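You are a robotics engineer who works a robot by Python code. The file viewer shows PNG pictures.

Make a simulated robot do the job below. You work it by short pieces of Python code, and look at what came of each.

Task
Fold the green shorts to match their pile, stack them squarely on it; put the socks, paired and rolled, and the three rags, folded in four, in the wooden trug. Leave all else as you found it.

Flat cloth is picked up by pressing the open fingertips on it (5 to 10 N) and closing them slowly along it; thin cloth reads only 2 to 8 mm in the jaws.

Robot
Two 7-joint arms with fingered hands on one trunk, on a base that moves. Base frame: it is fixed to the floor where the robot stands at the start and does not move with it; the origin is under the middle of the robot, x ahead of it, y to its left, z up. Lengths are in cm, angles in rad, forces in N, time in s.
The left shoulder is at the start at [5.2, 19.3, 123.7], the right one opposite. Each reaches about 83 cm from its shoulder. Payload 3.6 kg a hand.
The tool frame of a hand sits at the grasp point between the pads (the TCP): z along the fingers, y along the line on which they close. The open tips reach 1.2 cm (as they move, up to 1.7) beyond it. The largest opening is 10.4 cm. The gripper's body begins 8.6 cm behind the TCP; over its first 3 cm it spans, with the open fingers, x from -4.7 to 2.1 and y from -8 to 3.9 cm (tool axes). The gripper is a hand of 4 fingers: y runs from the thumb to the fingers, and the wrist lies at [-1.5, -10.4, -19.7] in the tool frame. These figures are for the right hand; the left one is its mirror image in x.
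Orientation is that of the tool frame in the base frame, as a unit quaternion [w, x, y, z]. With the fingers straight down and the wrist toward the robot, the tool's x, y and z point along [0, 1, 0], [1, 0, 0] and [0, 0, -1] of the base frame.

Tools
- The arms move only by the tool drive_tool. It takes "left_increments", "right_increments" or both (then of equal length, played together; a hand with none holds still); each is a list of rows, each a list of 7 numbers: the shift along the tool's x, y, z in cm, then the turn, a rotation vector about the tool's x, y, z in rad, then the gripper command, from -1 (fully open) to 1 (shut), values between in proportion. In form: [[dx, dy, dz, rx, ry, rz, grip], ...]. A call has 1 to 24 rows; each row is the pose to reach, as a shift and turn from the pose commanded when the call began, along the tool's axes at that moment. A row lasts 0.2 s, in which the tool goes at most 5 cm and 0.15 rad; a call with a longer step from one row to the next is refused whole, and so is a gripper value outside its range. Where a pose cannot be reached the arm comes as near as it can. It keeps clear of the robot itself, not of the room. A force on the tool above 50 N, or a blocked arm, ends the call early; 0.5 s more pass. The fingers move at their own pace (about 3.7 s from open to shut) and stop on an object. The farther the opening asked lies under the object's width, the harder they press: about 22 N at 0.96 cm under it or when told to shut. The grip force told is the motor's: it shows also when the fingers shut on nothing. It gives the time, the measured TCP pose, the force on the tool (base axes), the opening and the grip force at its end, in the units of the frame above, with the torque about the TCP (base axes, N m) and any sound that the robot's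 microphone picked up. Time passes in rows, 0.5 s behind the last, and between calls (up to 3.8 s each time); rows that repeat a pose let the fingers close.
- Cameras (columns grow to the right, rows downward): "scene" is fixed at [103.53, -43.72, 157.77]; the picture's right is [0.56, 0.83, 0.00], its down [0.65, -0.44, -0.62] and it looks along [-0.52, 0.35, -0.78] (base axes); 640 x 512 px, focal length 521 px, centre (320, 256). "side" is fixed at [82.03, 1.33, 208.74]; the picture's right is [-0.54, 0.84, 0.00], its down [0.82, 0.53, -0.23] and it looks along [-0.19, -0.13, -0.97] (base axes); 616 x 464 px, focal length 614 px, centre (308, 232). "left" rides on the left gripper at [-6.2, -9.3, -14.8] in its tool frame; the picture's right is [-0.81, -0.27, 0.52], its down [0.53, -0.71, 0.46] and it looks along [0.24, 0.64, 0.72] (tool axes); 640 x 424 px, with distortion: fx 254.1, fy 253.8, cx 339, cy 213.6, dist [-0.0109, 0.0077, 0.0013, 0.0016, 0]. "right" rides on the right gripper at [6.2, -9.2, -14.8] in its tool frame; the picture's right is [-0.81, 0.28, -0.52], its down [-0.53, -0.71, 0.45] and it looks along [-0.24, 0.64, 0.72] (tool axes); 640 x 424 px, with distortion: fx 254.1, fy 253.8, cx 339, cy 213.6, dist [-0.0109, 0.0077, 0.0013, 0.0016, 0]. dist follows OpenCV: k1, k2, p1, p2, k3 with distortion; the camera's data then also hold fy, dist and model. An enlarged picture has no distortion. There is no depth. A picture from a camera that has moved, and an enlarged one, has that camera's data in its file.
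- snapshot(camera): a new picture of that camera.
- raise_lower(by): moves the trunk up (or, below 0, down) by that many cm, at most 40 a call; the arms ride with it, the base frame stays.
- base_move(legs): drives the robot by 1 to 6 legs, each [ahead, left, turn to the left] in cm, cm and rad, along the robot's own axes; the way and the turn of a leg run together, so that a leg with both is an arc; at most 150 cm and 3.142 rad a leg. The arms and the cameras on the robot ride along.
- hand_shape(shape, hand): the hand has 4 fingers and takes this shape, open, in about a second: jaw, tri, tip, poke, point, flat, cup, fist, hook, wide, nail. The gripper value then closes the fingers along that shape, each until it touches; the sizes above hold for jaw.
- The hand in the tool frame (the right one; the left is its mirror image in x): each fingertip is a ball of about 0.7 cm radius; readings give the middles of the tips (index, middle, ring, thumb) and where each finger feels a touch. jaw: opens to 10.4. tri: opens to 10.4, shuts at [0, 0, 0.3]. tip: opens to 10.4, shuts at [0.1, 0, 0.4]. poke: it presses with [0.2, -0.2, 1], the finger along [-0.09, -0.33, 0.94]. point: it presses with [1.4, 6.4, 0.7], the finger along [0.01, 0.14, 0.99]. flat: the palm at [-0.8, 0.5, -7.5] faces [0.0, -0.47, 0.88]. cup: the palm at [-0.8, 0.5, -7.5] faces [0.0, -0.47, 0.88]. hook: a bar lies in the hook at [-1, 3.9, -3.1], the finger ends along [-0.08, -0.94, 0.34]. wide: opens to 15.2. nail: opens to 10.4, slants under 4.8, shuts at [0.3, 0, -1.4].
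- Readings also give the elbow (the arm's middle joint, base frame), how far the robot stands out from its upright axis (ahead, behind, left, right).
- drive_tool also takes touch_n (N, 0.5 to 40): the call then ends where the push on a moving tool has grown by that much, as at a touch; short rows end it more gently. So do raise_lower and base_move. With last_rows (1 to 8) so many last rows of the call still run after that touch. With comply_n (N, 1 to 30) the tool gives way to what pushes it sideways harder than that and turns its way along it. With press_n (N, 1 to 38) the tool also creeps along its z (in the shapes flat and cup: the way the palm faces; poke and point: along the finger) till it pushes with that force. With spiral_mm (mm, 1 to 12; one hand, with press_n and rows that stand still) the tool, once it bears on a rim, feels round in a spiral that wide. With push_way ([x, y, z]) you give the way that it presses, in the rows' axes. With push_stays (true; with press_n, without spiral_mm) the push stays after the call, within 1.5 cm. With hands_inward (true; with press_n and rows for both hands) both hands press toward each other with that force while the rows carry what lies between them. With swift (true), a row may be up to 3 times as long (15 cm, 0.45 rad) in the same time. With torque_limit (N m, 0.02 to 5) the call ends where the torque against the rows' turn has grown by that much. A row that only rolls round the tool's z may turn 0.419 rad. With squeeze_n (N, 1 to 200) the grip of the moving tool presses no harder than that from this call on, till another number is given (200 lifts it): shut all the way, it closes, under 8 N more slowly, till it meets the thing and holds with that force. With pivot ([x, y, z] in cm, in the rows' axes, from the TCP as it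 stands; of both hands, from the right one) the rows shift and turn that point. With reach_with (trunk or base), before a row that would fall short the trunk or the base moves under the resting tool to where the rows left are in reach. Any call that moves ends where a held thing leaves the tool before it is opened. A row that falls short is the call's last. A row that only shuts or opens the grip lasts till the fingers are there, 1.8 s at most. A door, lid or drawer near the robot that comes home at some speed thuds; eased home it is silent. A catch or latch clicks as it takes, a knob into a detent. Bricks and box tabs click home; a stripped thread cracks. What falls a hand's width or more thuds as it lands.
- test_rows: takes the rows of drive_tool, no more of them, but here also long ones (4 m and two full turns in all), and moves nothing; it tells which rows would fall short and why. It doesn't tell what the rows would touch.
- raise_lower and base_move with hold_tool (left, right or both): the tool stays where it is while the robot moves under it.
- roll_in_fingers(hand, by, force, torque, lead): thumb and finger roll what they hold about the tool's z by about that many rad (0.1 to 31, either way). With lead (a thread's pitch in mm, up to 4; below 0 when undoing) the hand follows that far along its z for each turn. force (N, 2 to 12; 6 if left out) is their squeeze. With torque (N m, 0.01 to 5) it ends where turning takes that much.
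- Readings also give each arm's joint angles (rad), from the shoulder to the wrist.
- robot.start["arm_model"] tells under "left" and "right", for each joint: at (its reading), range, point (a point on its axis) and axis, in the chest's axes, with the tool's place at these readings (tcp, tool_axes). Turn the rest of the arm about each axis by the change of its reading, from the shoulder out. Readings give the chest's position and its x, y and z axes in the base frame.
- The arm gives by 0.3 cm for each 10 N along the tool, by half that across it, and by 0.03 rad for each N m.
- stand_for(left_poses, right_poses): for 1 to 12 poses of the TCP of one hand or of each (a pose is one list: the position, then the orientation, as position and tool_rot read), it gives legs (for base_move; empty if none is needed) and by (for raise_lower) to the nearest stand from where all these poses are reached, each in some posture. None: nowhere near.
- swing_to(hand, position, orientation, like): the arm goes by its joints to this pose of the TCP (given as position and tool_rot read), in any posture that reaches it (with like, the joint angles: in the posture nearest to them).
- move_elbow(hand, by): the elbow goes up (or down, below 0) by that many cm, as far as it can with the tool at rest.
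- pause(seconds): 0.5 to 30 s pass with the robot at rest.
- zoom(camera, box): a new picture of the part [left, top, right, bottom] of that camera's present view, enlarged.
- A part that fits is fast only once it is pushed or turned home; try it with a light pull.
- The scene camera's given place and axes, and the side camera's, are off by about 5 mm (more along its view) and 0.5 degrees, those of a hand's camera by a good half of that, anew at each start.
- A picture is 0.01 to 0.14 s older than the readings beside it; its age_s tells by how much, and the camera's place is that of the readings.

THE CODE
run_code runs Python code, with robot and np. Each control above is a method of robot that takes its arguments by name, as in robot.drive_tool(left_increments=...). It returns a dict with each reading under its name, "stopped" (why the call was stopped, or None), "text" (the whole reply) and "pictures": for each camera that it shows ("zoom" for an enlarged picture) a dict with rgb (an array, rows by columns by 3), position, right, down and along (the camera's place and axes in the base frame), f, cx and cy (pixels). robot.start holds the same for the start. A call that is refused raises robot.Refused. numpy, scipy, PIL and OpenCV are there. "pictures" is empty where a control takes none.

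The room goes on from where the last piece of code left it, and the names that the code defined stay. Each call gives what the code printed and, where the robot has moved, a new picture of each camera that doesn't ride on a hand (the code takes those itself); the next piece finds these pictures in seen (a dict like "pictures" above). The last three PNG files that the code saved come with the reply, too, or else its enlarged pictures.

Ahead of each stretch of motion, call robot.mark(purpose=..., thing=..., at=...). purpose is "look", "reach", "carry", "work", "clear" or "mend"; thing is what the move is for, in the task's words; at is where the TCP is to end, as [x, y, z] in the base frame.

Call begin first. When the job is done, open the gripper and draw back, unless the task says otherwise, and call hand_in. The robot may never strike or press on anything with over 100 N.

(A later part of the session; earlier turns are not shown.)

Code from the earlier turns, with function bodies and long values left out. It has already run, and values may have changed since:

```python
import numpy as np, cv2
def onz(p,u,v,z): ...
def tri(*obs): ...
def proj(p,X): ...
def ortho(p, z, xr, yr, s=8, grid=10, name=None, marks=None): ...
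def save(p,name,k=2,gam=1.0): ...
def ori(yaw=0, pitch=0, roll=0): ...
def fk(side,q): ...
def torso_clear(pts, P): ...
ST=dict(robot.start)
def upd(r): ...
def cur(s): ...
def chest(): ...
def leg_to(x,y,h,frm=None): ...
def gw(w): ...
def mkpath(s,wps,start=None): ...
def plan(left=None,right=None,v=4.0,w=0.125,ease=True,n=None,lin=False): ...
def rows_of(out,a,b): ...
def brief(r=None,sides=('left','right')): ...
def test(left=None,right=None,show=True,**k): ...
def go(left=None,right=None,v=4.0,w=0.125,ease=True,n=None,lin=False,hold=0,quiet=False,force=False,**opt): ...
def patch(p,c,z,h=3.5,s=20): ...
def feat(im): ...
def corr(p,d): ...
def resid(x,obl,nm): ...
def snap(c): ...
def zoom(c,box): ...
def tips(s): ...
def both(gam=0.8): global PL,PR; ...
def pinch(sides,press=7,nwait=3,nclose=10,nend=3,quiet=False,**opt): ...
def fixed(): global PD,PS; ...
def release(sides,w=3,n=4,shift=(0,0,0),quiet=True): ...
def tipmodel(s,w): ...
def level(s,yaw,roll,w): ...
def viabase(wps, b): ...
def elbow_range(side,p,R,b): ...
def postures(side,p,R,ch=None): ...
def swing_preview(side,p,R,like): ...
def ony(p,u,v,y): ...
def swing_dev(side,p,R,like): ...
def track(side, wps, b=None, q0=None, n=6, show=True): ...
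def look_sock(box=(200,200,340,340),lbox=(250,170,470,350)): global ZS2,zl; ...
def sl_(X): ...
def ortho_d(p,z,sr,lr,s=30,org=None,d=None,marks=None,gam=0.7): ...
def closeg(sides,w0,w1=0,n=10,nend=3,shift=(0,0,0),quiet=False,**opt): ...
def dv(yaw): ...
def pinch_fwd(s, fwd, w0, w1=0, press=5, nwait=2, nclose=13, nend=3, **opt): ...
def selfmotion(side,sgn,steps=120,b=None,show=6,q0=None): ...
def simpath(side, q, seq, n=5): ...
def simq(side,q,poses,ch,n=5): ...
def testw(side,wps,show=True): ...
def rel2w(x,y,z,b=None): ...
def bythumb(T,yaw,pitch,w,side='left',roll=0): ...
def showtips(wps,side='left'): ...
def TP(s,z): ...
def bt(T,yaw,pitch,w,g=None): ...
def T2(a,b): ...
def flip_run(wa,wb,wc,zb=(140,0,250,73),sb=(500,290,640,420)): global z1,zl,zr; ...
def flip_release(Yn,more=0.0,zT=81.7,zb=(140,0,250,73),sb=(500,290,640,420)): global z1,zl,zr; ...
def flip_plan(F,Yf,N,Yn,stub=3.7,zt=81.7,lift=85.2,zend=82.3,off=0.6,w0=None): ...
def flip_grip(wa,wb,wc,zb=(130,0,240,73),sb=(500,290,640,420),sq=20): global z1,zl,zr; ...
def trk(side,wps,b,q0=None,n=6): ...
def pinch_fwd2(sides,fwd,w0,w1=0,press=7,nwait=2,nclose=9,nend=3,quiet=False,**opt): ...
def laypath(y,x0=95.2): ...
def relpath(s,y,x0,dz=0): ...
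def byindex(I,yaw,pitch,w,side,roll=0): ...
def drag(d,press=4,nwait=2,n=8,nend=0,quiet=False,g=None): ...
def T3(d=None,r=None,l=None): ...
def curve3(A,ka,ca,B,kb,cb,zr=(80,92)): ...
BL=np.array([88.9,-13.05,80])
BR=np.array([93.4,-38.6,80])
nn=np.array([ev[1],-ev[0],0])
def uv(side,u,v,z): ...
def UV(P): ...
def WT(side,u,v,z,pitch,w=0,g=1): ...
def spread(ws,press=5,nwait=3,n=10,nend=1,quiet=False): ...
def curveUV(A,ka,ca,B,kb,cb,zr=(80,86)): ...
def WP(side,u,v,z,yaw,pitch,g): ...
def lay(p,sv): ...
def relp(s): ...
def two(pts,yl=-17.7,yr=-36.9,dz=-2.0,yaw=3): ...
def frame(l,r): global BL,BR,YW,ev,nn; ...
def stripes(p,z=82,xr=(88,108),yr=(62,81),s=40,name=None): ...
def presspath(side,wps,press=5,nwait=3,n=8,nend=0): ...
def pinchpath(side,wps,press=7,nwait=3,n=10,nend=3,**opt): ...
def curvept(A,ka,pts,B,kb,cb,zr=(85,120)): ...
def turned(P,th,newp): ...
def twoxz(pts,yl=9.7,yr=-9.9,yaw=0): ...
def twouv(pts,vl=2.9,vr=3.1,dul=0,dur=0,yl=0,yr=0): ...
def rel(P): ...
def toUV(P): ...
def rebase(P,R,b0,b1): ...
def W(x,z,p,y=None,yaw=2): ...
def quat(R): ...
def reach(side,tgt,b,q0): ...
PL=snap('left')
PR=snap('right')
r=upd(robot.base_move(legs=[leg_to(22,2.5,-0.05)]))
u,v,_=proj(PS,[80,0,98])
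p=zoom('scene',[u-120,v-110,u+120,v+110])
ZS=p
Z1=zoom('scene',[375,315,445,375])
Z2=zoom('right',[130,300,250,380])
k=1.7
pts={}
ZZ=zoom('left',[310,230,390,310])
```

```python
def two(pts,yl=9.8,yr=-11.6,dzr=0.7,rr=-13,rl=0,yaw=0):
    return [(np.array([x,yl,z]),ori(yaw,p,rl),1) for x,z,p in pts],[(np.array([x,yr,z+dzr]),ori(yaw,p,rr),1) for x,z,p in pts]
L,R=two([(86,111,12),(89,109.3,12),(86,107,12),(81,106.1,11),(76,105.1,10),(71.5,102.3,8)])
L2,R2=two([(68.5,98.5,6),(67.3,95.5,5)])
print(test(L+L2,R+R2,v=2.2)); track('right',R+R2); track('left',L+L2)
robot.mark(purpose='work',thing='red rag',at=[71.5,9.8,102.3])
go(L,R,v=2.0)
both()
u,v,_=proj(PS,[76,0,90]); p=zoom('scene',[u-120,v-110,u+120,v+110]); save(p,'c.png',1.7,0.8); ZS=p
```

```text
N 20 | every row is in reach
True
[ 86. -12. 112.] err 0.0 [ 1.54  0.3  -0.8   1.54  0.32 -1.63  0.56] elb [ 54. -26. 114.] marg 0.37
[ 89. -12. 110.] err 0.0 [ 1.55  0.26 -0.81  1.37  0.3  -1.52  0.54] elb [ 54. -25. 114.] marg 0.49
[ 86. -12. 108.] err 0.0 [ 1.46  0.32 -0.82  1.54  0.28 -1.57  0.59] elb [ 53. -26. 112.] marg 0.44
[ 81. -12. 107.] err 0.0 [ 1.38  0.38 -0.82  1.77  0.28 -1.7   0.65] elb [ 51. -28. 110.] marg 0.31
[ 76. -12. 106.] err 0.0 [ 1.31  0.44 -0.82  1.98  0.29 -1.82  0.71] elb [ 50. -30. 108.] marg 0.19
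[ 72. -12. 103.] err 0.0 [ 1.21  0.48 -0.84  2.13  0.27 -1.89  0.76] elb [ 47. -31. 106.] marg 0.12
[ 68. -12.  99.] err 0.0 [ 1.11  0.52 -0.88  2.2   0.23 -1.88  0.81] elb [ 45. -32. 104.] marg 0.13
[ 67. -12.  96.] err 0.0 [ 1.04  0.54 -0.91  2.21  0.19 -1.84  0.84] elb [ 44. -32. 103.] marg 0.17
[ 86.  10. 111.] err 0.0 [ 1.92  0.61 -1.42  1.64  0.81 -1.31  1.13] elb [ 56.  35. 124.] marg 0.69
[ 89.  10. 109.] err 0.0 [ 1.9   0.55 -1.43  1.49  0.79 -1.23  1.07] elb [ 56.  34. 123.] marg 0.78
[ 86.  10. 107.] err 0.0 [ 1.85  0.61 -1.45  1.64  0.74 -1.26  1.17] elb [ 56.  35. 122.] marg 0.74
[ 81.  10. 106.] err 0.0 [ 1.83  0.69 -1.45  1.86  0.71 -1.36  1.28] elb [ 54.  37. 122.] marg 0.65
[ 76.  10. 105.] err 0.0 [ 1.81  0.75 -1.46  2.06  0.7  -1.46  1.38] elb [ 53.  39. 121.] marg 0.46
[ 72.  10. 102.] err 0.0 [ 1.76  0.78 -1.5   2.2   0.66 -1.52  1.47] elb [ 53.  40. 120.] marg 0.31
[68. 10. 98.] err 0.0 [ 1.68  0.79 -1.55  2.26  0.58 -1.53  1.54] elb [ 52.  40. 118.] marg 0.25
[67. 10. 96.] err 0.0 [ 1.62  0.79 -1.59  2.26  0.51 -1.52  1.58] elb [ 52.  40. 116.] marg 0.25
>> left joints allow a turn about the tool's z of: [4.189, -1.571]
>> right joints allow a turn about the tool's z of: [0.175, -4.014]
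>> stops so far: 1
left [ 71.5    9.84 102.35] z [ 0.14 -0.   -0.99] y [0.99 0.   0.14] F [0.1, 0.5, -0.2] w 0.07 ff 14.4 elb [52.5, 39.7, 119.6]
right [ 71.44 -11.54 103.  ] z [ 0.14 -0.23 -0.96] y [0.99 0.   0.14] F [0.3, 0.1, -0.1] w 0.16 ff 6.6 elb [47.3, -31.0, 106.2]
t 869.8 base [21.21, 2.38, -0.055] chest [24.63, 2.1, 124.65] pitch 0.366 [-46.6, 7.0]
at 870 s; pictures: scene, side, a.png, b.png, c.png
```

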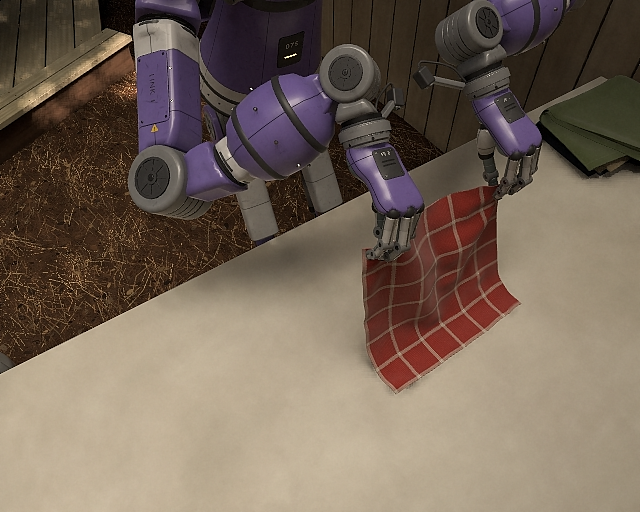

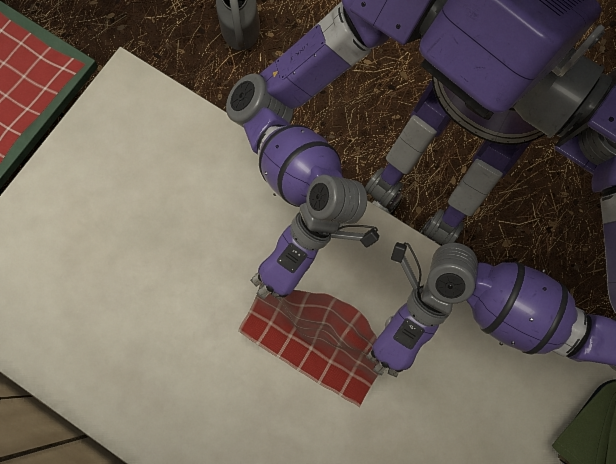

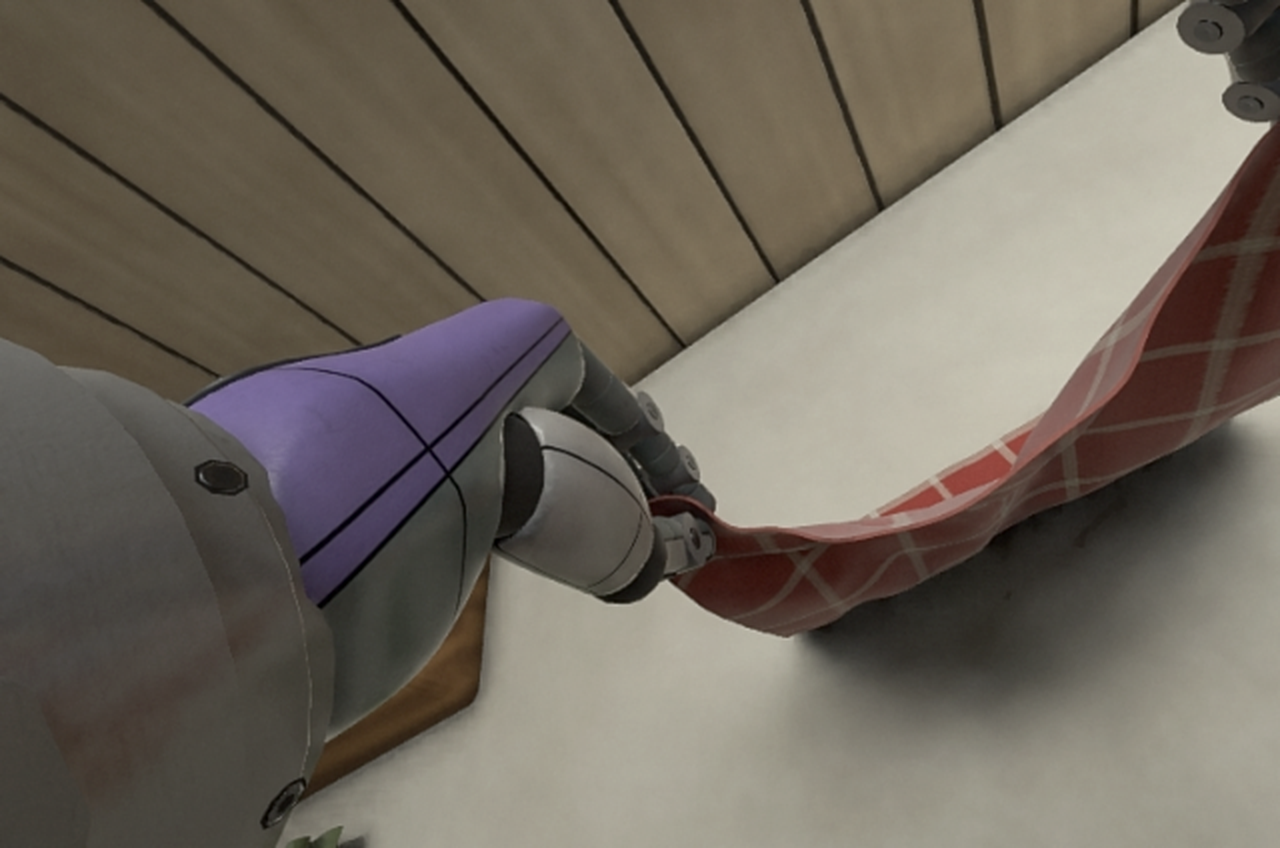

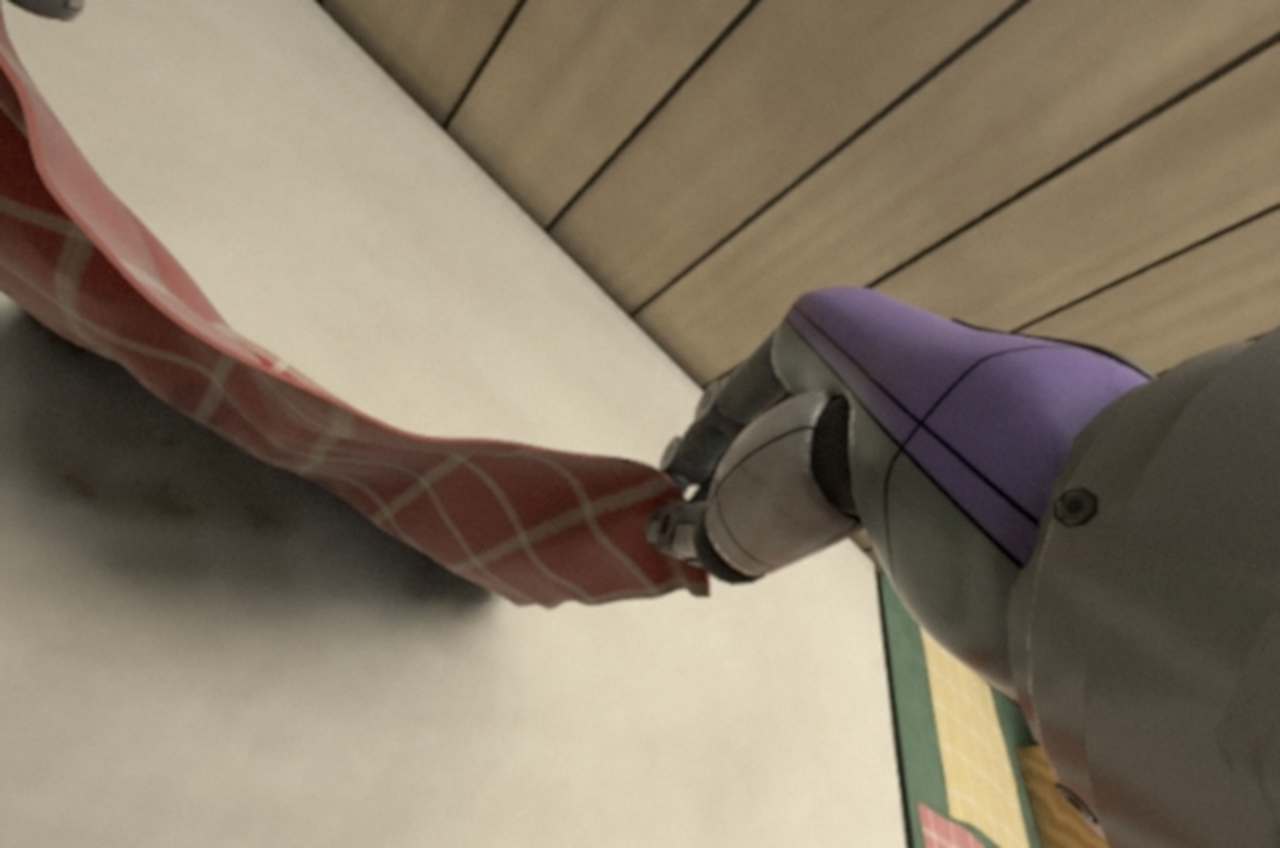

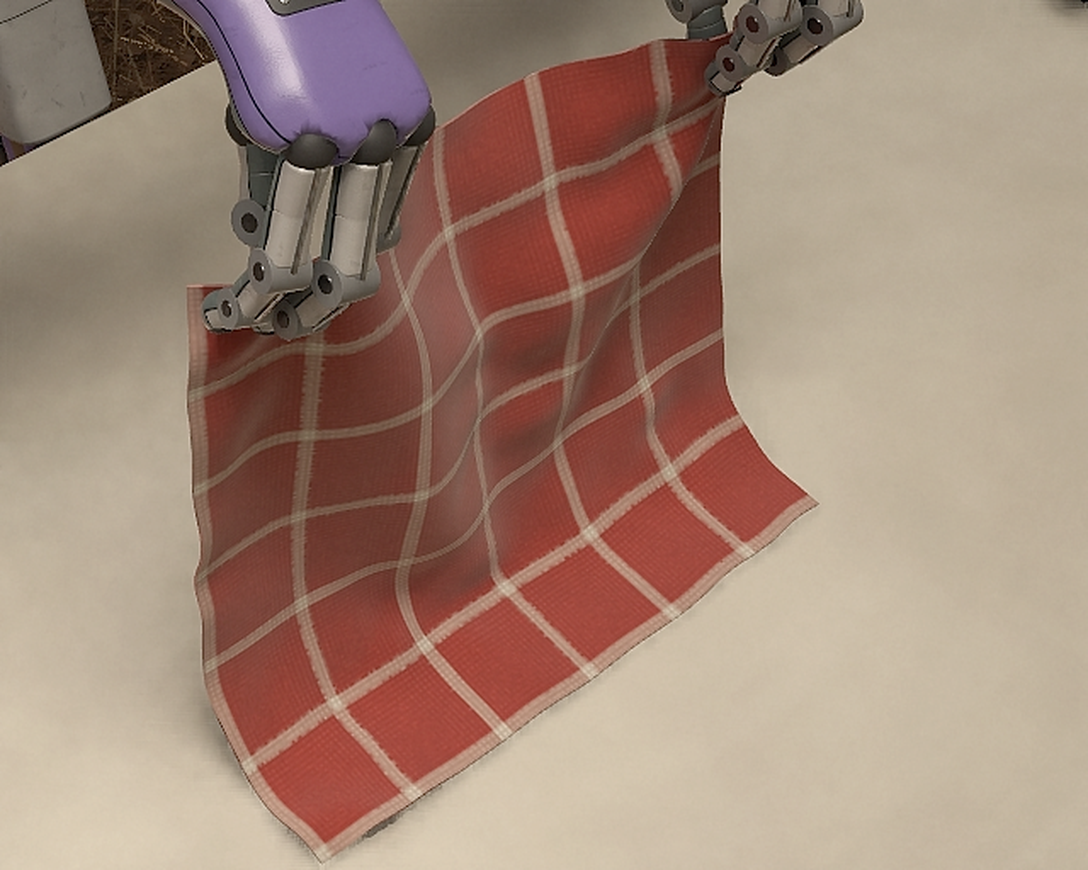

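```python
k=1.7
br=onz(ZS,322/k,862/k,80.25); bl=onz(ZS,819/k,504/k,80.25); print(br,bl,np.linalg.norm(br-bl))
for q in [(412,797),(505,735),(594,674),(675,614),(748,553),(335,706),(425,643),(503,586),(590,532),(668,473)]: print(onz(ZS,q[0]/k,q[1]/k,80.25).round(2))
Z4=zoom('side',[220,260,400,420]); im=ortho(Z4,80.25,(66,88),(-20,18),s=28,grid=2); save(im,'a.png',1,0.8)
P=[]
for nm,obs in [('s5',[(PL,765/2,533/2),(PR,22/2,85/2),(ZS,657/k,41/k)]),('s4',[(PL,905/2,529/2),(PR,135/2,278/2),(ZS,531/k,74/k)]),('s3',[(PL,1020/2,462/2),(PR,295/2,385/2),(ZS,437/k,128/k)]),('s2',[(PL,1143/2,325/2),(PR,470/2,442/2)]),('s1',[(PR,672/2,476/2),(PL,1278/2,135/2)]),('c1',[(PR,709/2,596/2),(ZS,187/k,286/k)])]:
    r=tri(*obs); P.append(r[0]); print(nm,r)
print(np.linalg.norm(np.diff(P,axis=0),axis=1))
```

```text
[ 82.33103997 -15.15089688  80.25      ] [81.65012701 13.86369292 80.25      ] 29.022578520521897
[ 82.21 -10.39  80.25]
[82.26 -5.41 80.25]
[82.25 -0.4  80.25]
[82.09  4.5  80.25]
[81.68  9.36 80.25]
[ 77.31 -10.37  80.25]
[77.15 -5.31 80.25]
[76.92 -0.66 80.25]
[77.01  4.38 80.25]
[76.68  9.49 80.25]
s5 (array([ 69.97,   7.38, 102.39]), [0.29, 0.35, 0.61])
s4 (array([ 68.07,   3.48, 101.66]), [0.06, 0.13, 0.11])
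s3 (array([ 68.16,  -0.34, 101.25]), [0.34, 0.25, 0.58])
s2 (array([ 69.34,  -4.25, 102.48]), [0.12, 0.12])
s1 (array([ 73.45, -11.3 , 102.2 ]), [0.37, 0.37])
c1 (array([ 69.74, -14.13, 102.82]), [0.03, 0.03])
[4.39919311 3.84299362 4.2653722  8.16535364 4.70716475]
at 870 s; pictures: a.png
```

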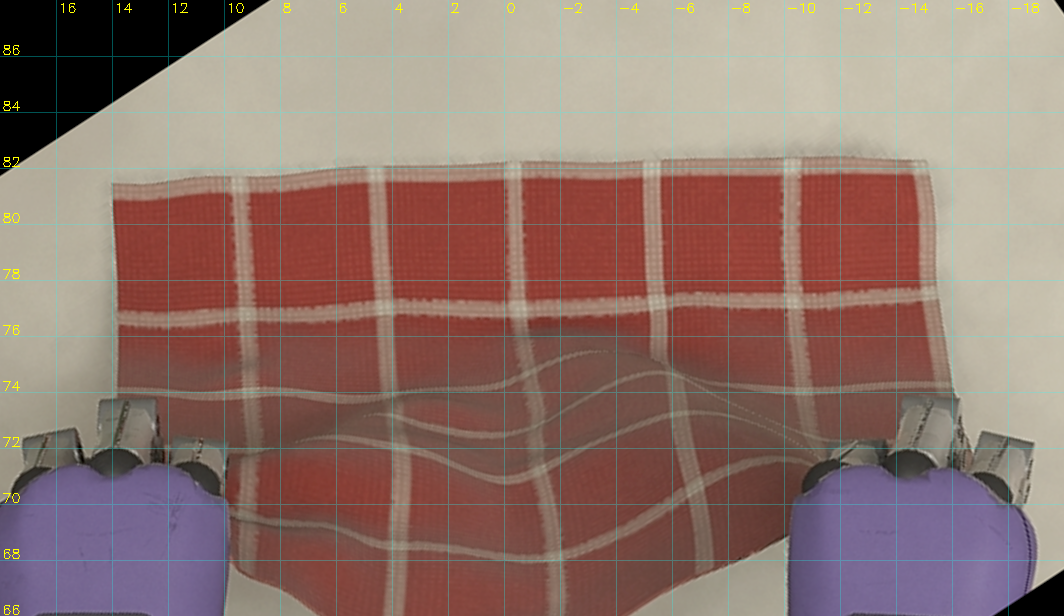

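```python
frame((81.6,13.95),(82.35,-15.15))
def two2(pts,vl=1.9,vr=3.9,dur=0,dzr=0.7,rr=-10):
    return [(uv('left',u,vl,z),ori(YW,p),1) for u,z,p in pts],[(uv('right',u+dur,vr,z+dzr),ori(YW,p,rr),1) for u,z,p in pts]
L,R=two2([(-13.2,18.5,6),(-14.2,15.3,5)],vl=2.3)
La,Ra=two2([(-12.3,13.2,5),(-8.8,11,5)],rr=-8); Lb,Rb=two2([(-5.8,7.8,4)],rr=-6,dur=0.4,dzr=0.4)
L+=La+Lb; R+=Ra+Rb
robot.mark(purpose='work',thing='red rag',at=L[-1][0].round(1).tolist())
go(L,R,v=1.7)
both()
u,v,_=proj(PS,[74,0,83]); p=zoom('scene',[u-110,v-100,u+110,v+100]); save(p,'c.png',1.7,0.8); ZS=p
```

```text
yaw 1.5 edge 29.1
>> left joints allow a turn about the tool's z of: [0.873, -2.269]
>> right joints allow a turn about the tool's z of: [2.269, -2.269]
>> stops so far: 1
left [75.84 11.88 87.83] z [ 0.07  0.   -1.  ] y [1.   0.03 0.07] F [0.3, 0.2, -0.5] w 0.07 ff 13.8 elb [51.8, 38.3, 113.8]
right [ 76.92 -11.34  88.2 ] z [ 0.07 -0.1  -0.99] y [1.   0.02 0.07] F [0.2, 0.1, -0.2] w 0.16 ff 6.8 elb [43.9, -30.2, 102.3]
t 873.4 base [21.21, 2.38, -0.055] chest [24.62, 2.1, 124.66] pitch 0.366 [-46.6, 7.0]
at 873 s; pictures: scene, side, a.png, b.png, c.png
```

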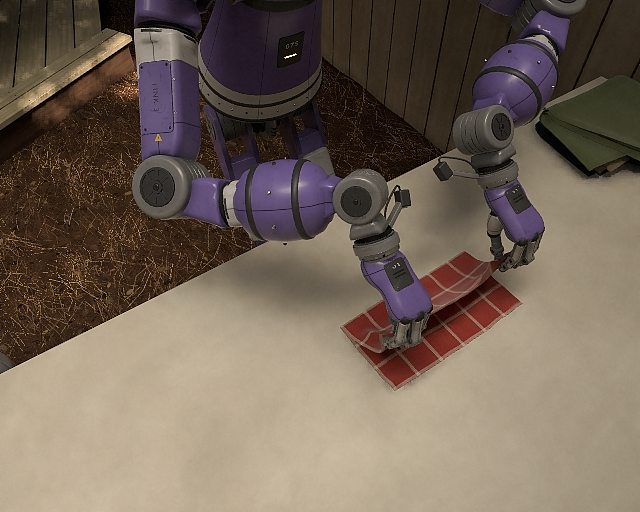

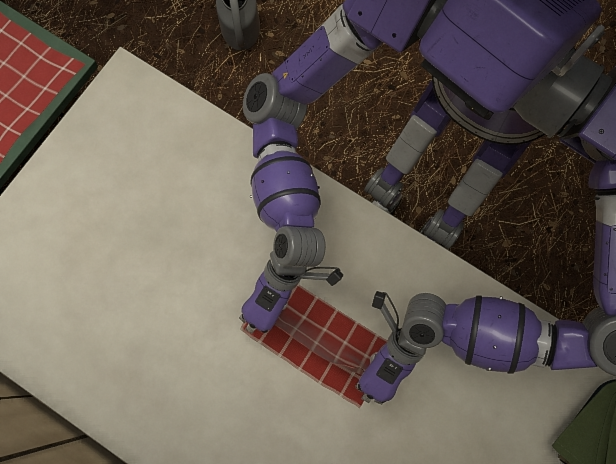

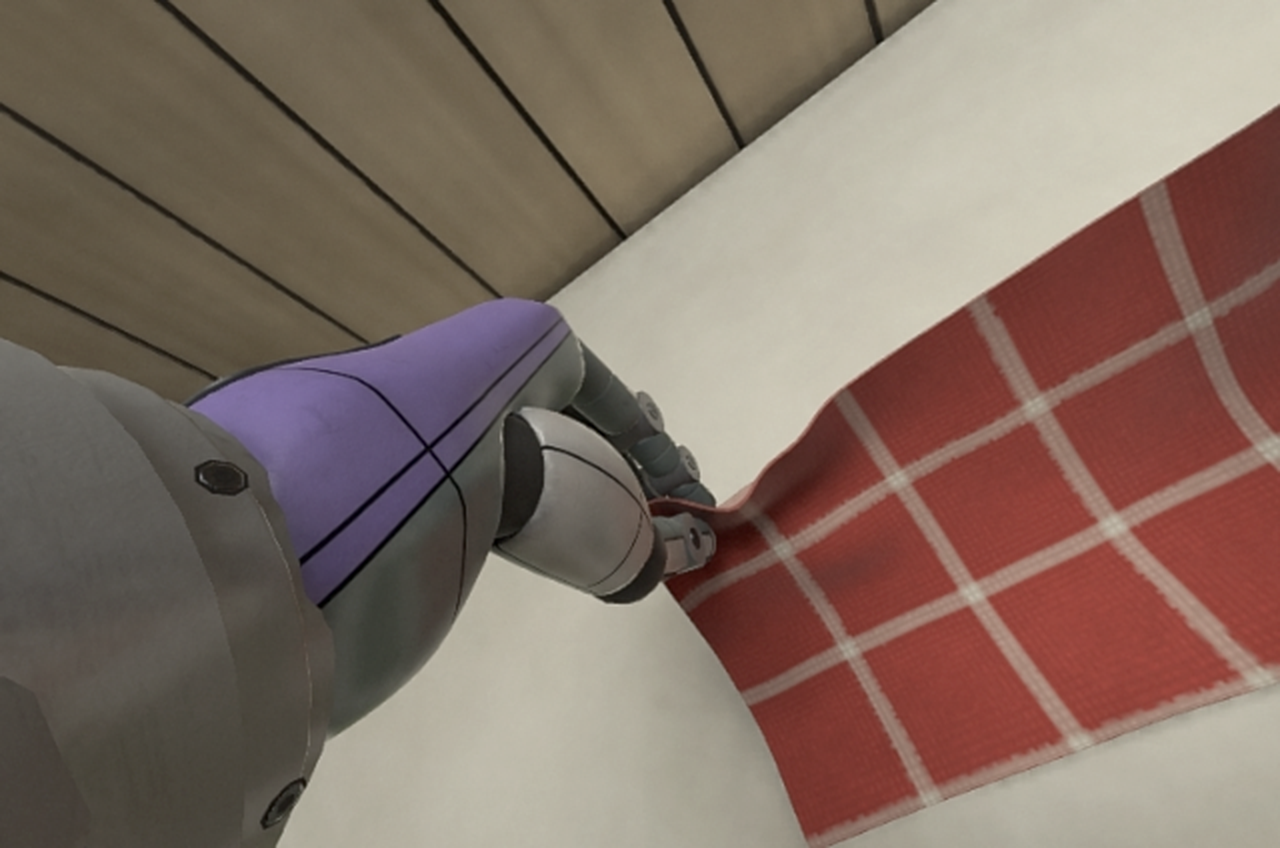

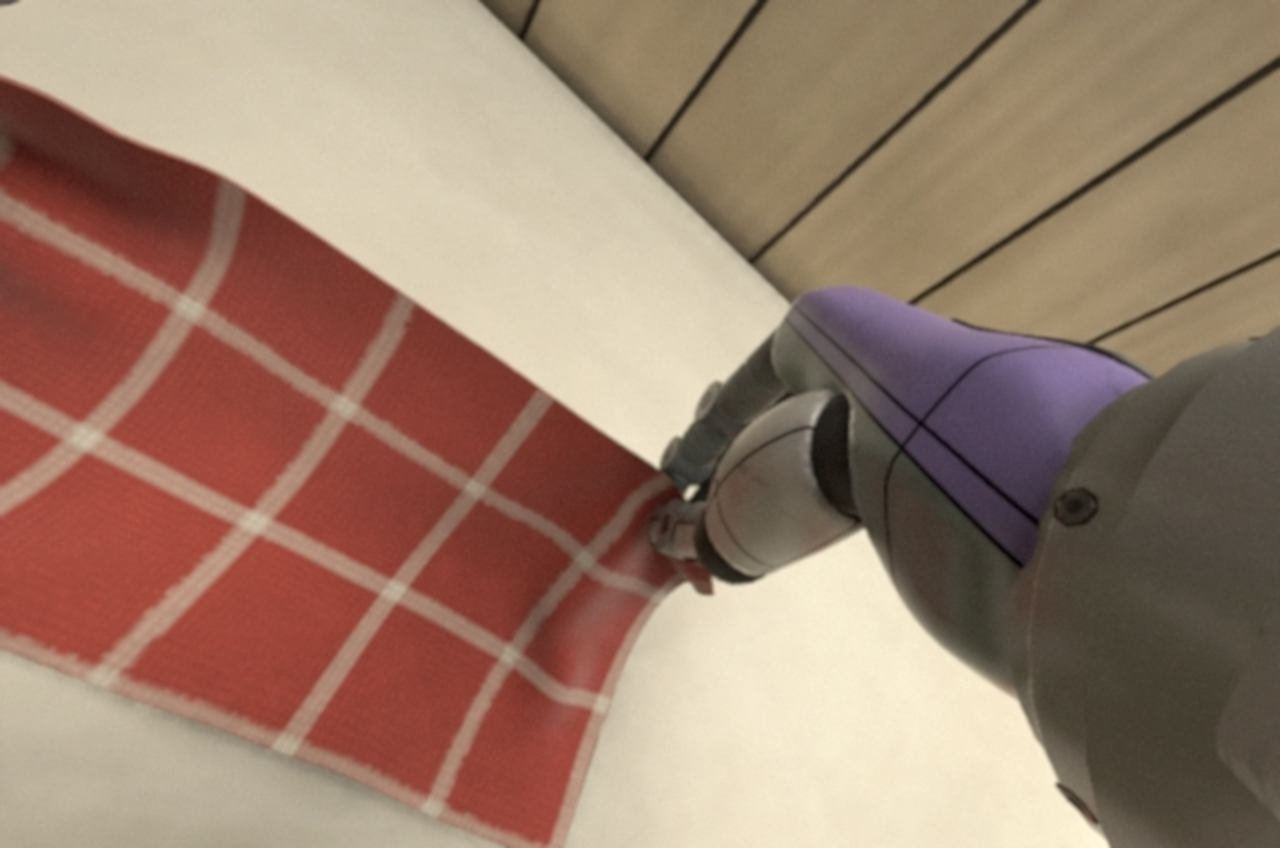

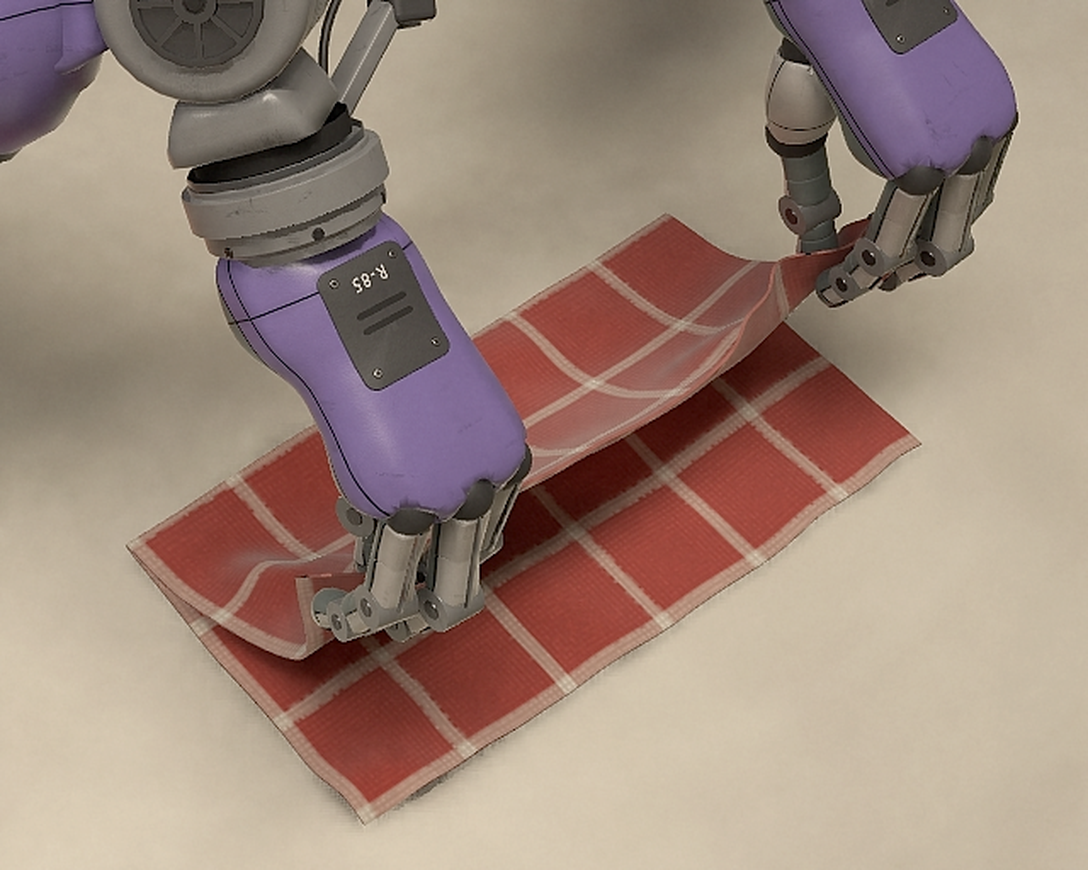

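```python
k=1.7
for nm,q,z in [('br',(363,823),80.25),('bl',(920,444),80.25),('fr',(127,546),80.5),('fl',(666,215),80.5),('f1',(230,481),80.5),('f4',(511,317),80.5)]:
    print(nm,toUV(onz(ZS,q[0]/k,q[1]/k,z)))
r=tri((ZS,297/k,577/k),(PR,712/2,594/2)); print('c1',r,toUV(r[0]),toUV(cur('right')[0]),toUV(cur('left')[0]))
for nm,obs in [('s4',[(PL,843/2,391/2),(PR,232/2,183/2)]),('s3',[(PL,978/2,298/2),(PR,405/2,297/2)]),('s2',[(PL,1152/2,187/2),(PR,543/2,393/2)])]:
    r=tri(*obs); print(nm,r,toUV(r[0]))
```

```text
br [-0.57  0.13]
bl [ 0.15 29.09]
fr [-1.461e+01  1.000e-02]
fl [-14.23  29.11]
f1 [-14.61   5.15]
f4 [-14.08  19.83]
c1 (array([ 75.44, -14.02,  87.8 ]), [0.07, 0.07]) [-6.88  1.31] [-5.33  3.95] [-5.81 27.19]
s4 (array([76.94,  4.76, 88.67]), [0.05, 0.05]) [-4.9  20.04]
s3 (array([ 7.736e+01, -5.000e-02,  8.865e+01]), [0.03, 0.03]) [-4.6  15.22]
s2 (array([77.25, -4.94, 89.02]), [0.02, 0.02]) [-4.84 10.34]
at 873 s; pictures: none, as the robot has not moved
```

```python
L=[(uv('left',-3.6,2.0,4.6),ori(YW,0),1),(uv('left',-2.4,2.05,2.0),ori(YW,-4),1)]
R=[(uv('right',-3.3,3.8,4.8),ori(YW,0,-5),1),(uv('right',-2.1,3.7,2.0),ori(YW,-4,-4),1)]
robot.mark(purpose='work',thing='red rag',at=L[-1][0].round(1).tolist())
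go(L,R,v=1.4)
both()
u,v,_=proj(PS,[75,0,81]); p=zoom('scene',[u-110,v-100,u+110,v+100]); save(p,'c.png',1.7,0.8); ZS=p
```

```text
>> left joints allow a turn about the tool's z of: [0.698, -1.571]
>> right joints allow a turn about the tool's z of: [1.396, -1.396]
>> stops so far: 1
left [79.25 11.82 81.96] z [-0.07  0.   -1.  ] y [ 1.    0.02 -0.07] F [0.0, 0.6, -0.2] w 0.07 ff 14.0 elb [53.4, 34.5, 112.3]
right [ 80.1  -11.54  82.06] z [-0.06 -0.07 -1.  ] y [ 1.    0.02 -0.06] F [0.1, -0.1, 0.0] w 0.16 ff 6.3 elb [46.2, -26.9, 102.6]
t 875.1 base [21.21, 2.38, -0.055] chest [24.6, 2.1, 124.7] pitch 0.365 [-46.6, 7.0]
at 876 s; pictures: scene, side, a.png, b.png, c.png
```

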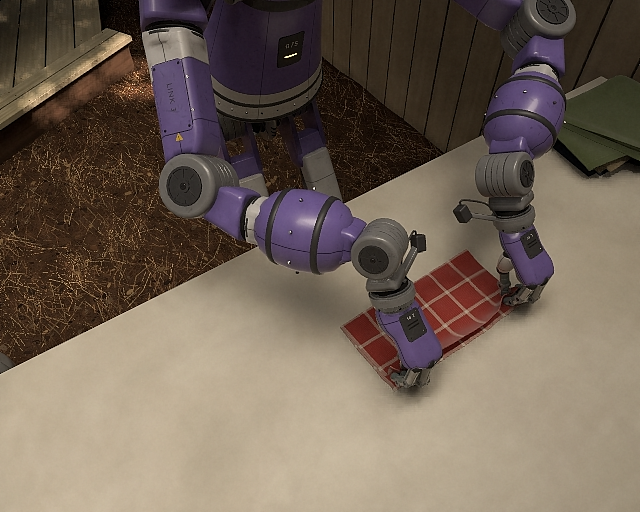

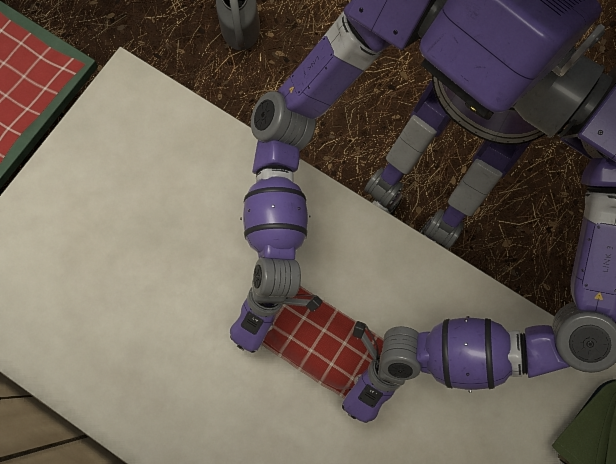

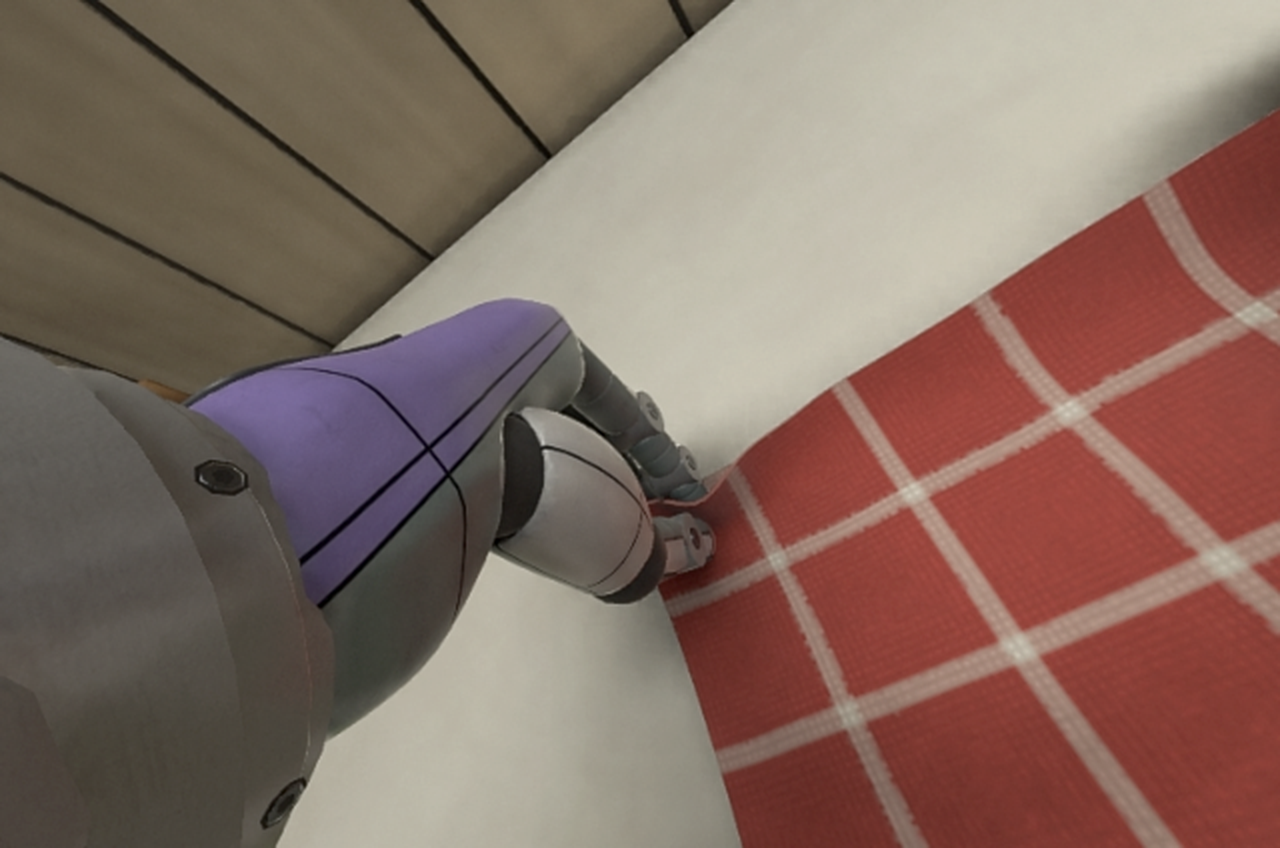

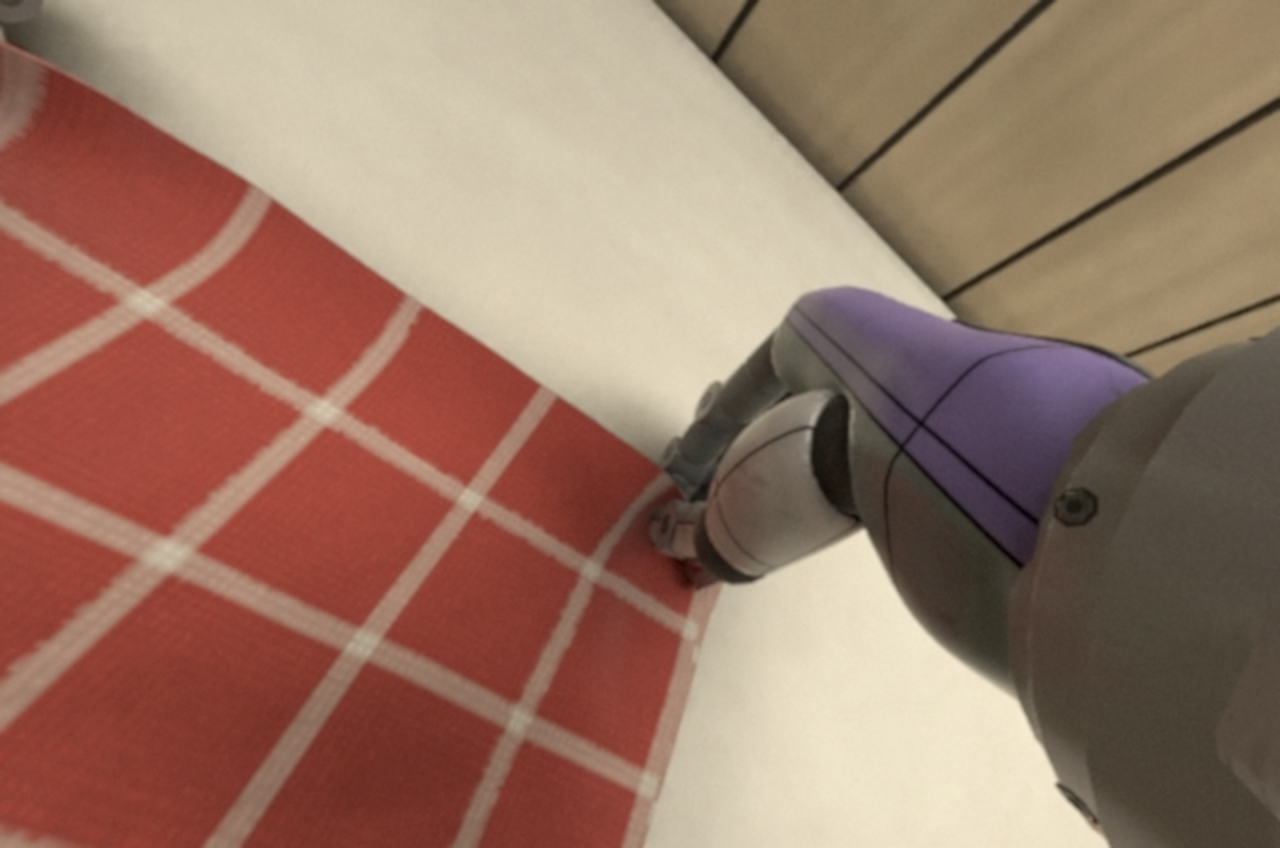

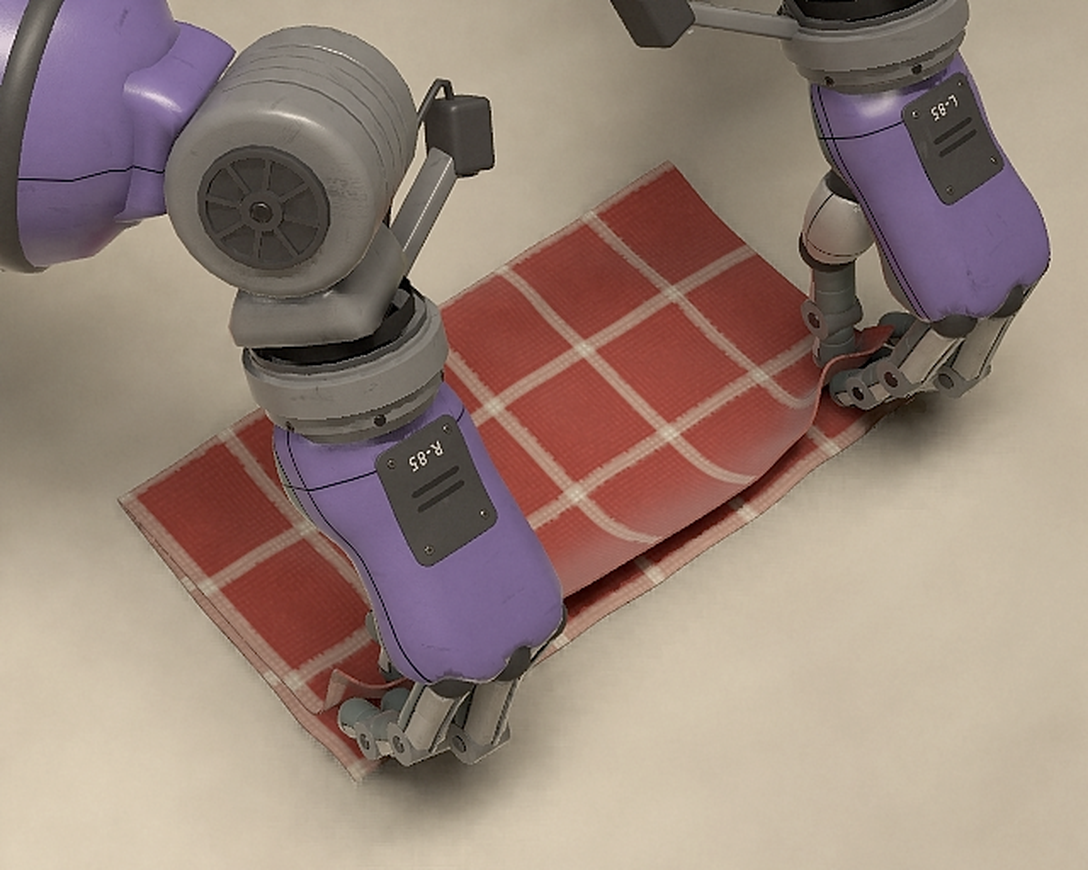

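```python
robot.mark(purpose='clear',thing='red rag',at=uv('left',-2,2,6).round(1).tolist())
release(['left','right'],w=3.4,n=5,shift=nn*0.9+np.array([0,0,0.3]))
C0=(BL+BR)/2+nn*(-7.3)
L=[(uv('left',-1.2,2.0,5.5),ori(YW,-3),gw(3.6)),(uv('left',-3,4.5,10),ori(YW-20,0),gw(4.4)),(C0+[0,3,11],ori(YW-65,1),gw(4.4))]
R=[(uv('right',-0.9,3.7,5.5),ori(YW,-3,-3),gw(3.6)),(np.array([79,-16,91.]),ori(YW,2),gw(4)),(np.array([75,-24,96.]),ori(YW+5,5),gw(4))]
print(test(L,R))
go(L,R,v=3.5)
fixed()
Z4=zoom('side',[220,250,420,420]); im=ortho(Z4,80.5,(60,90),(-22,22),s=24,grid=5); save(im,'a.png',1,0.8)
u,v,_=proj(PS,[75,0,82]); p=zoom('scene',[u-110,v-100,u+110,v+100]); save(p,'c.png',1.5); ZS=p
ortho(ZS,80.5,(60,90),(-22,22),s=24,grid=5,name='b.png');
```

```text
N 12 | every row is in reach
True
>> left joints allow a turn about the tool's z of: [1.396, -3.142]
>> right joints allow a turn about the tool's z of: [1.222, -3.142]
>> stops so far: 1
left [74.59  2.18 91.12] z [ 0.   -0.02 -1.  ] y [ 0.44 -0.9   0.02] F [0.4, 0.6, -0.1] w 4.25 ff 0.0 elb [54.9, 35.3, 117.9]
right [ 75.   -24.07  96.04] z [ 0.08  0.   -1.  ] y [0.99 0.11 0.08] F [0.1, -0.3, -0.4] w 3.82 ff 0.0 elb [38.7, -40.5, 107.7]
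t 880.2 base [21.21, 2.38, -0.055] chest [24.62, 2.1, 124.64] pitch 0.366 [-46.6, 7.0]
at 880 s; pictures: scene, side, a.png, c.png, b.png
```

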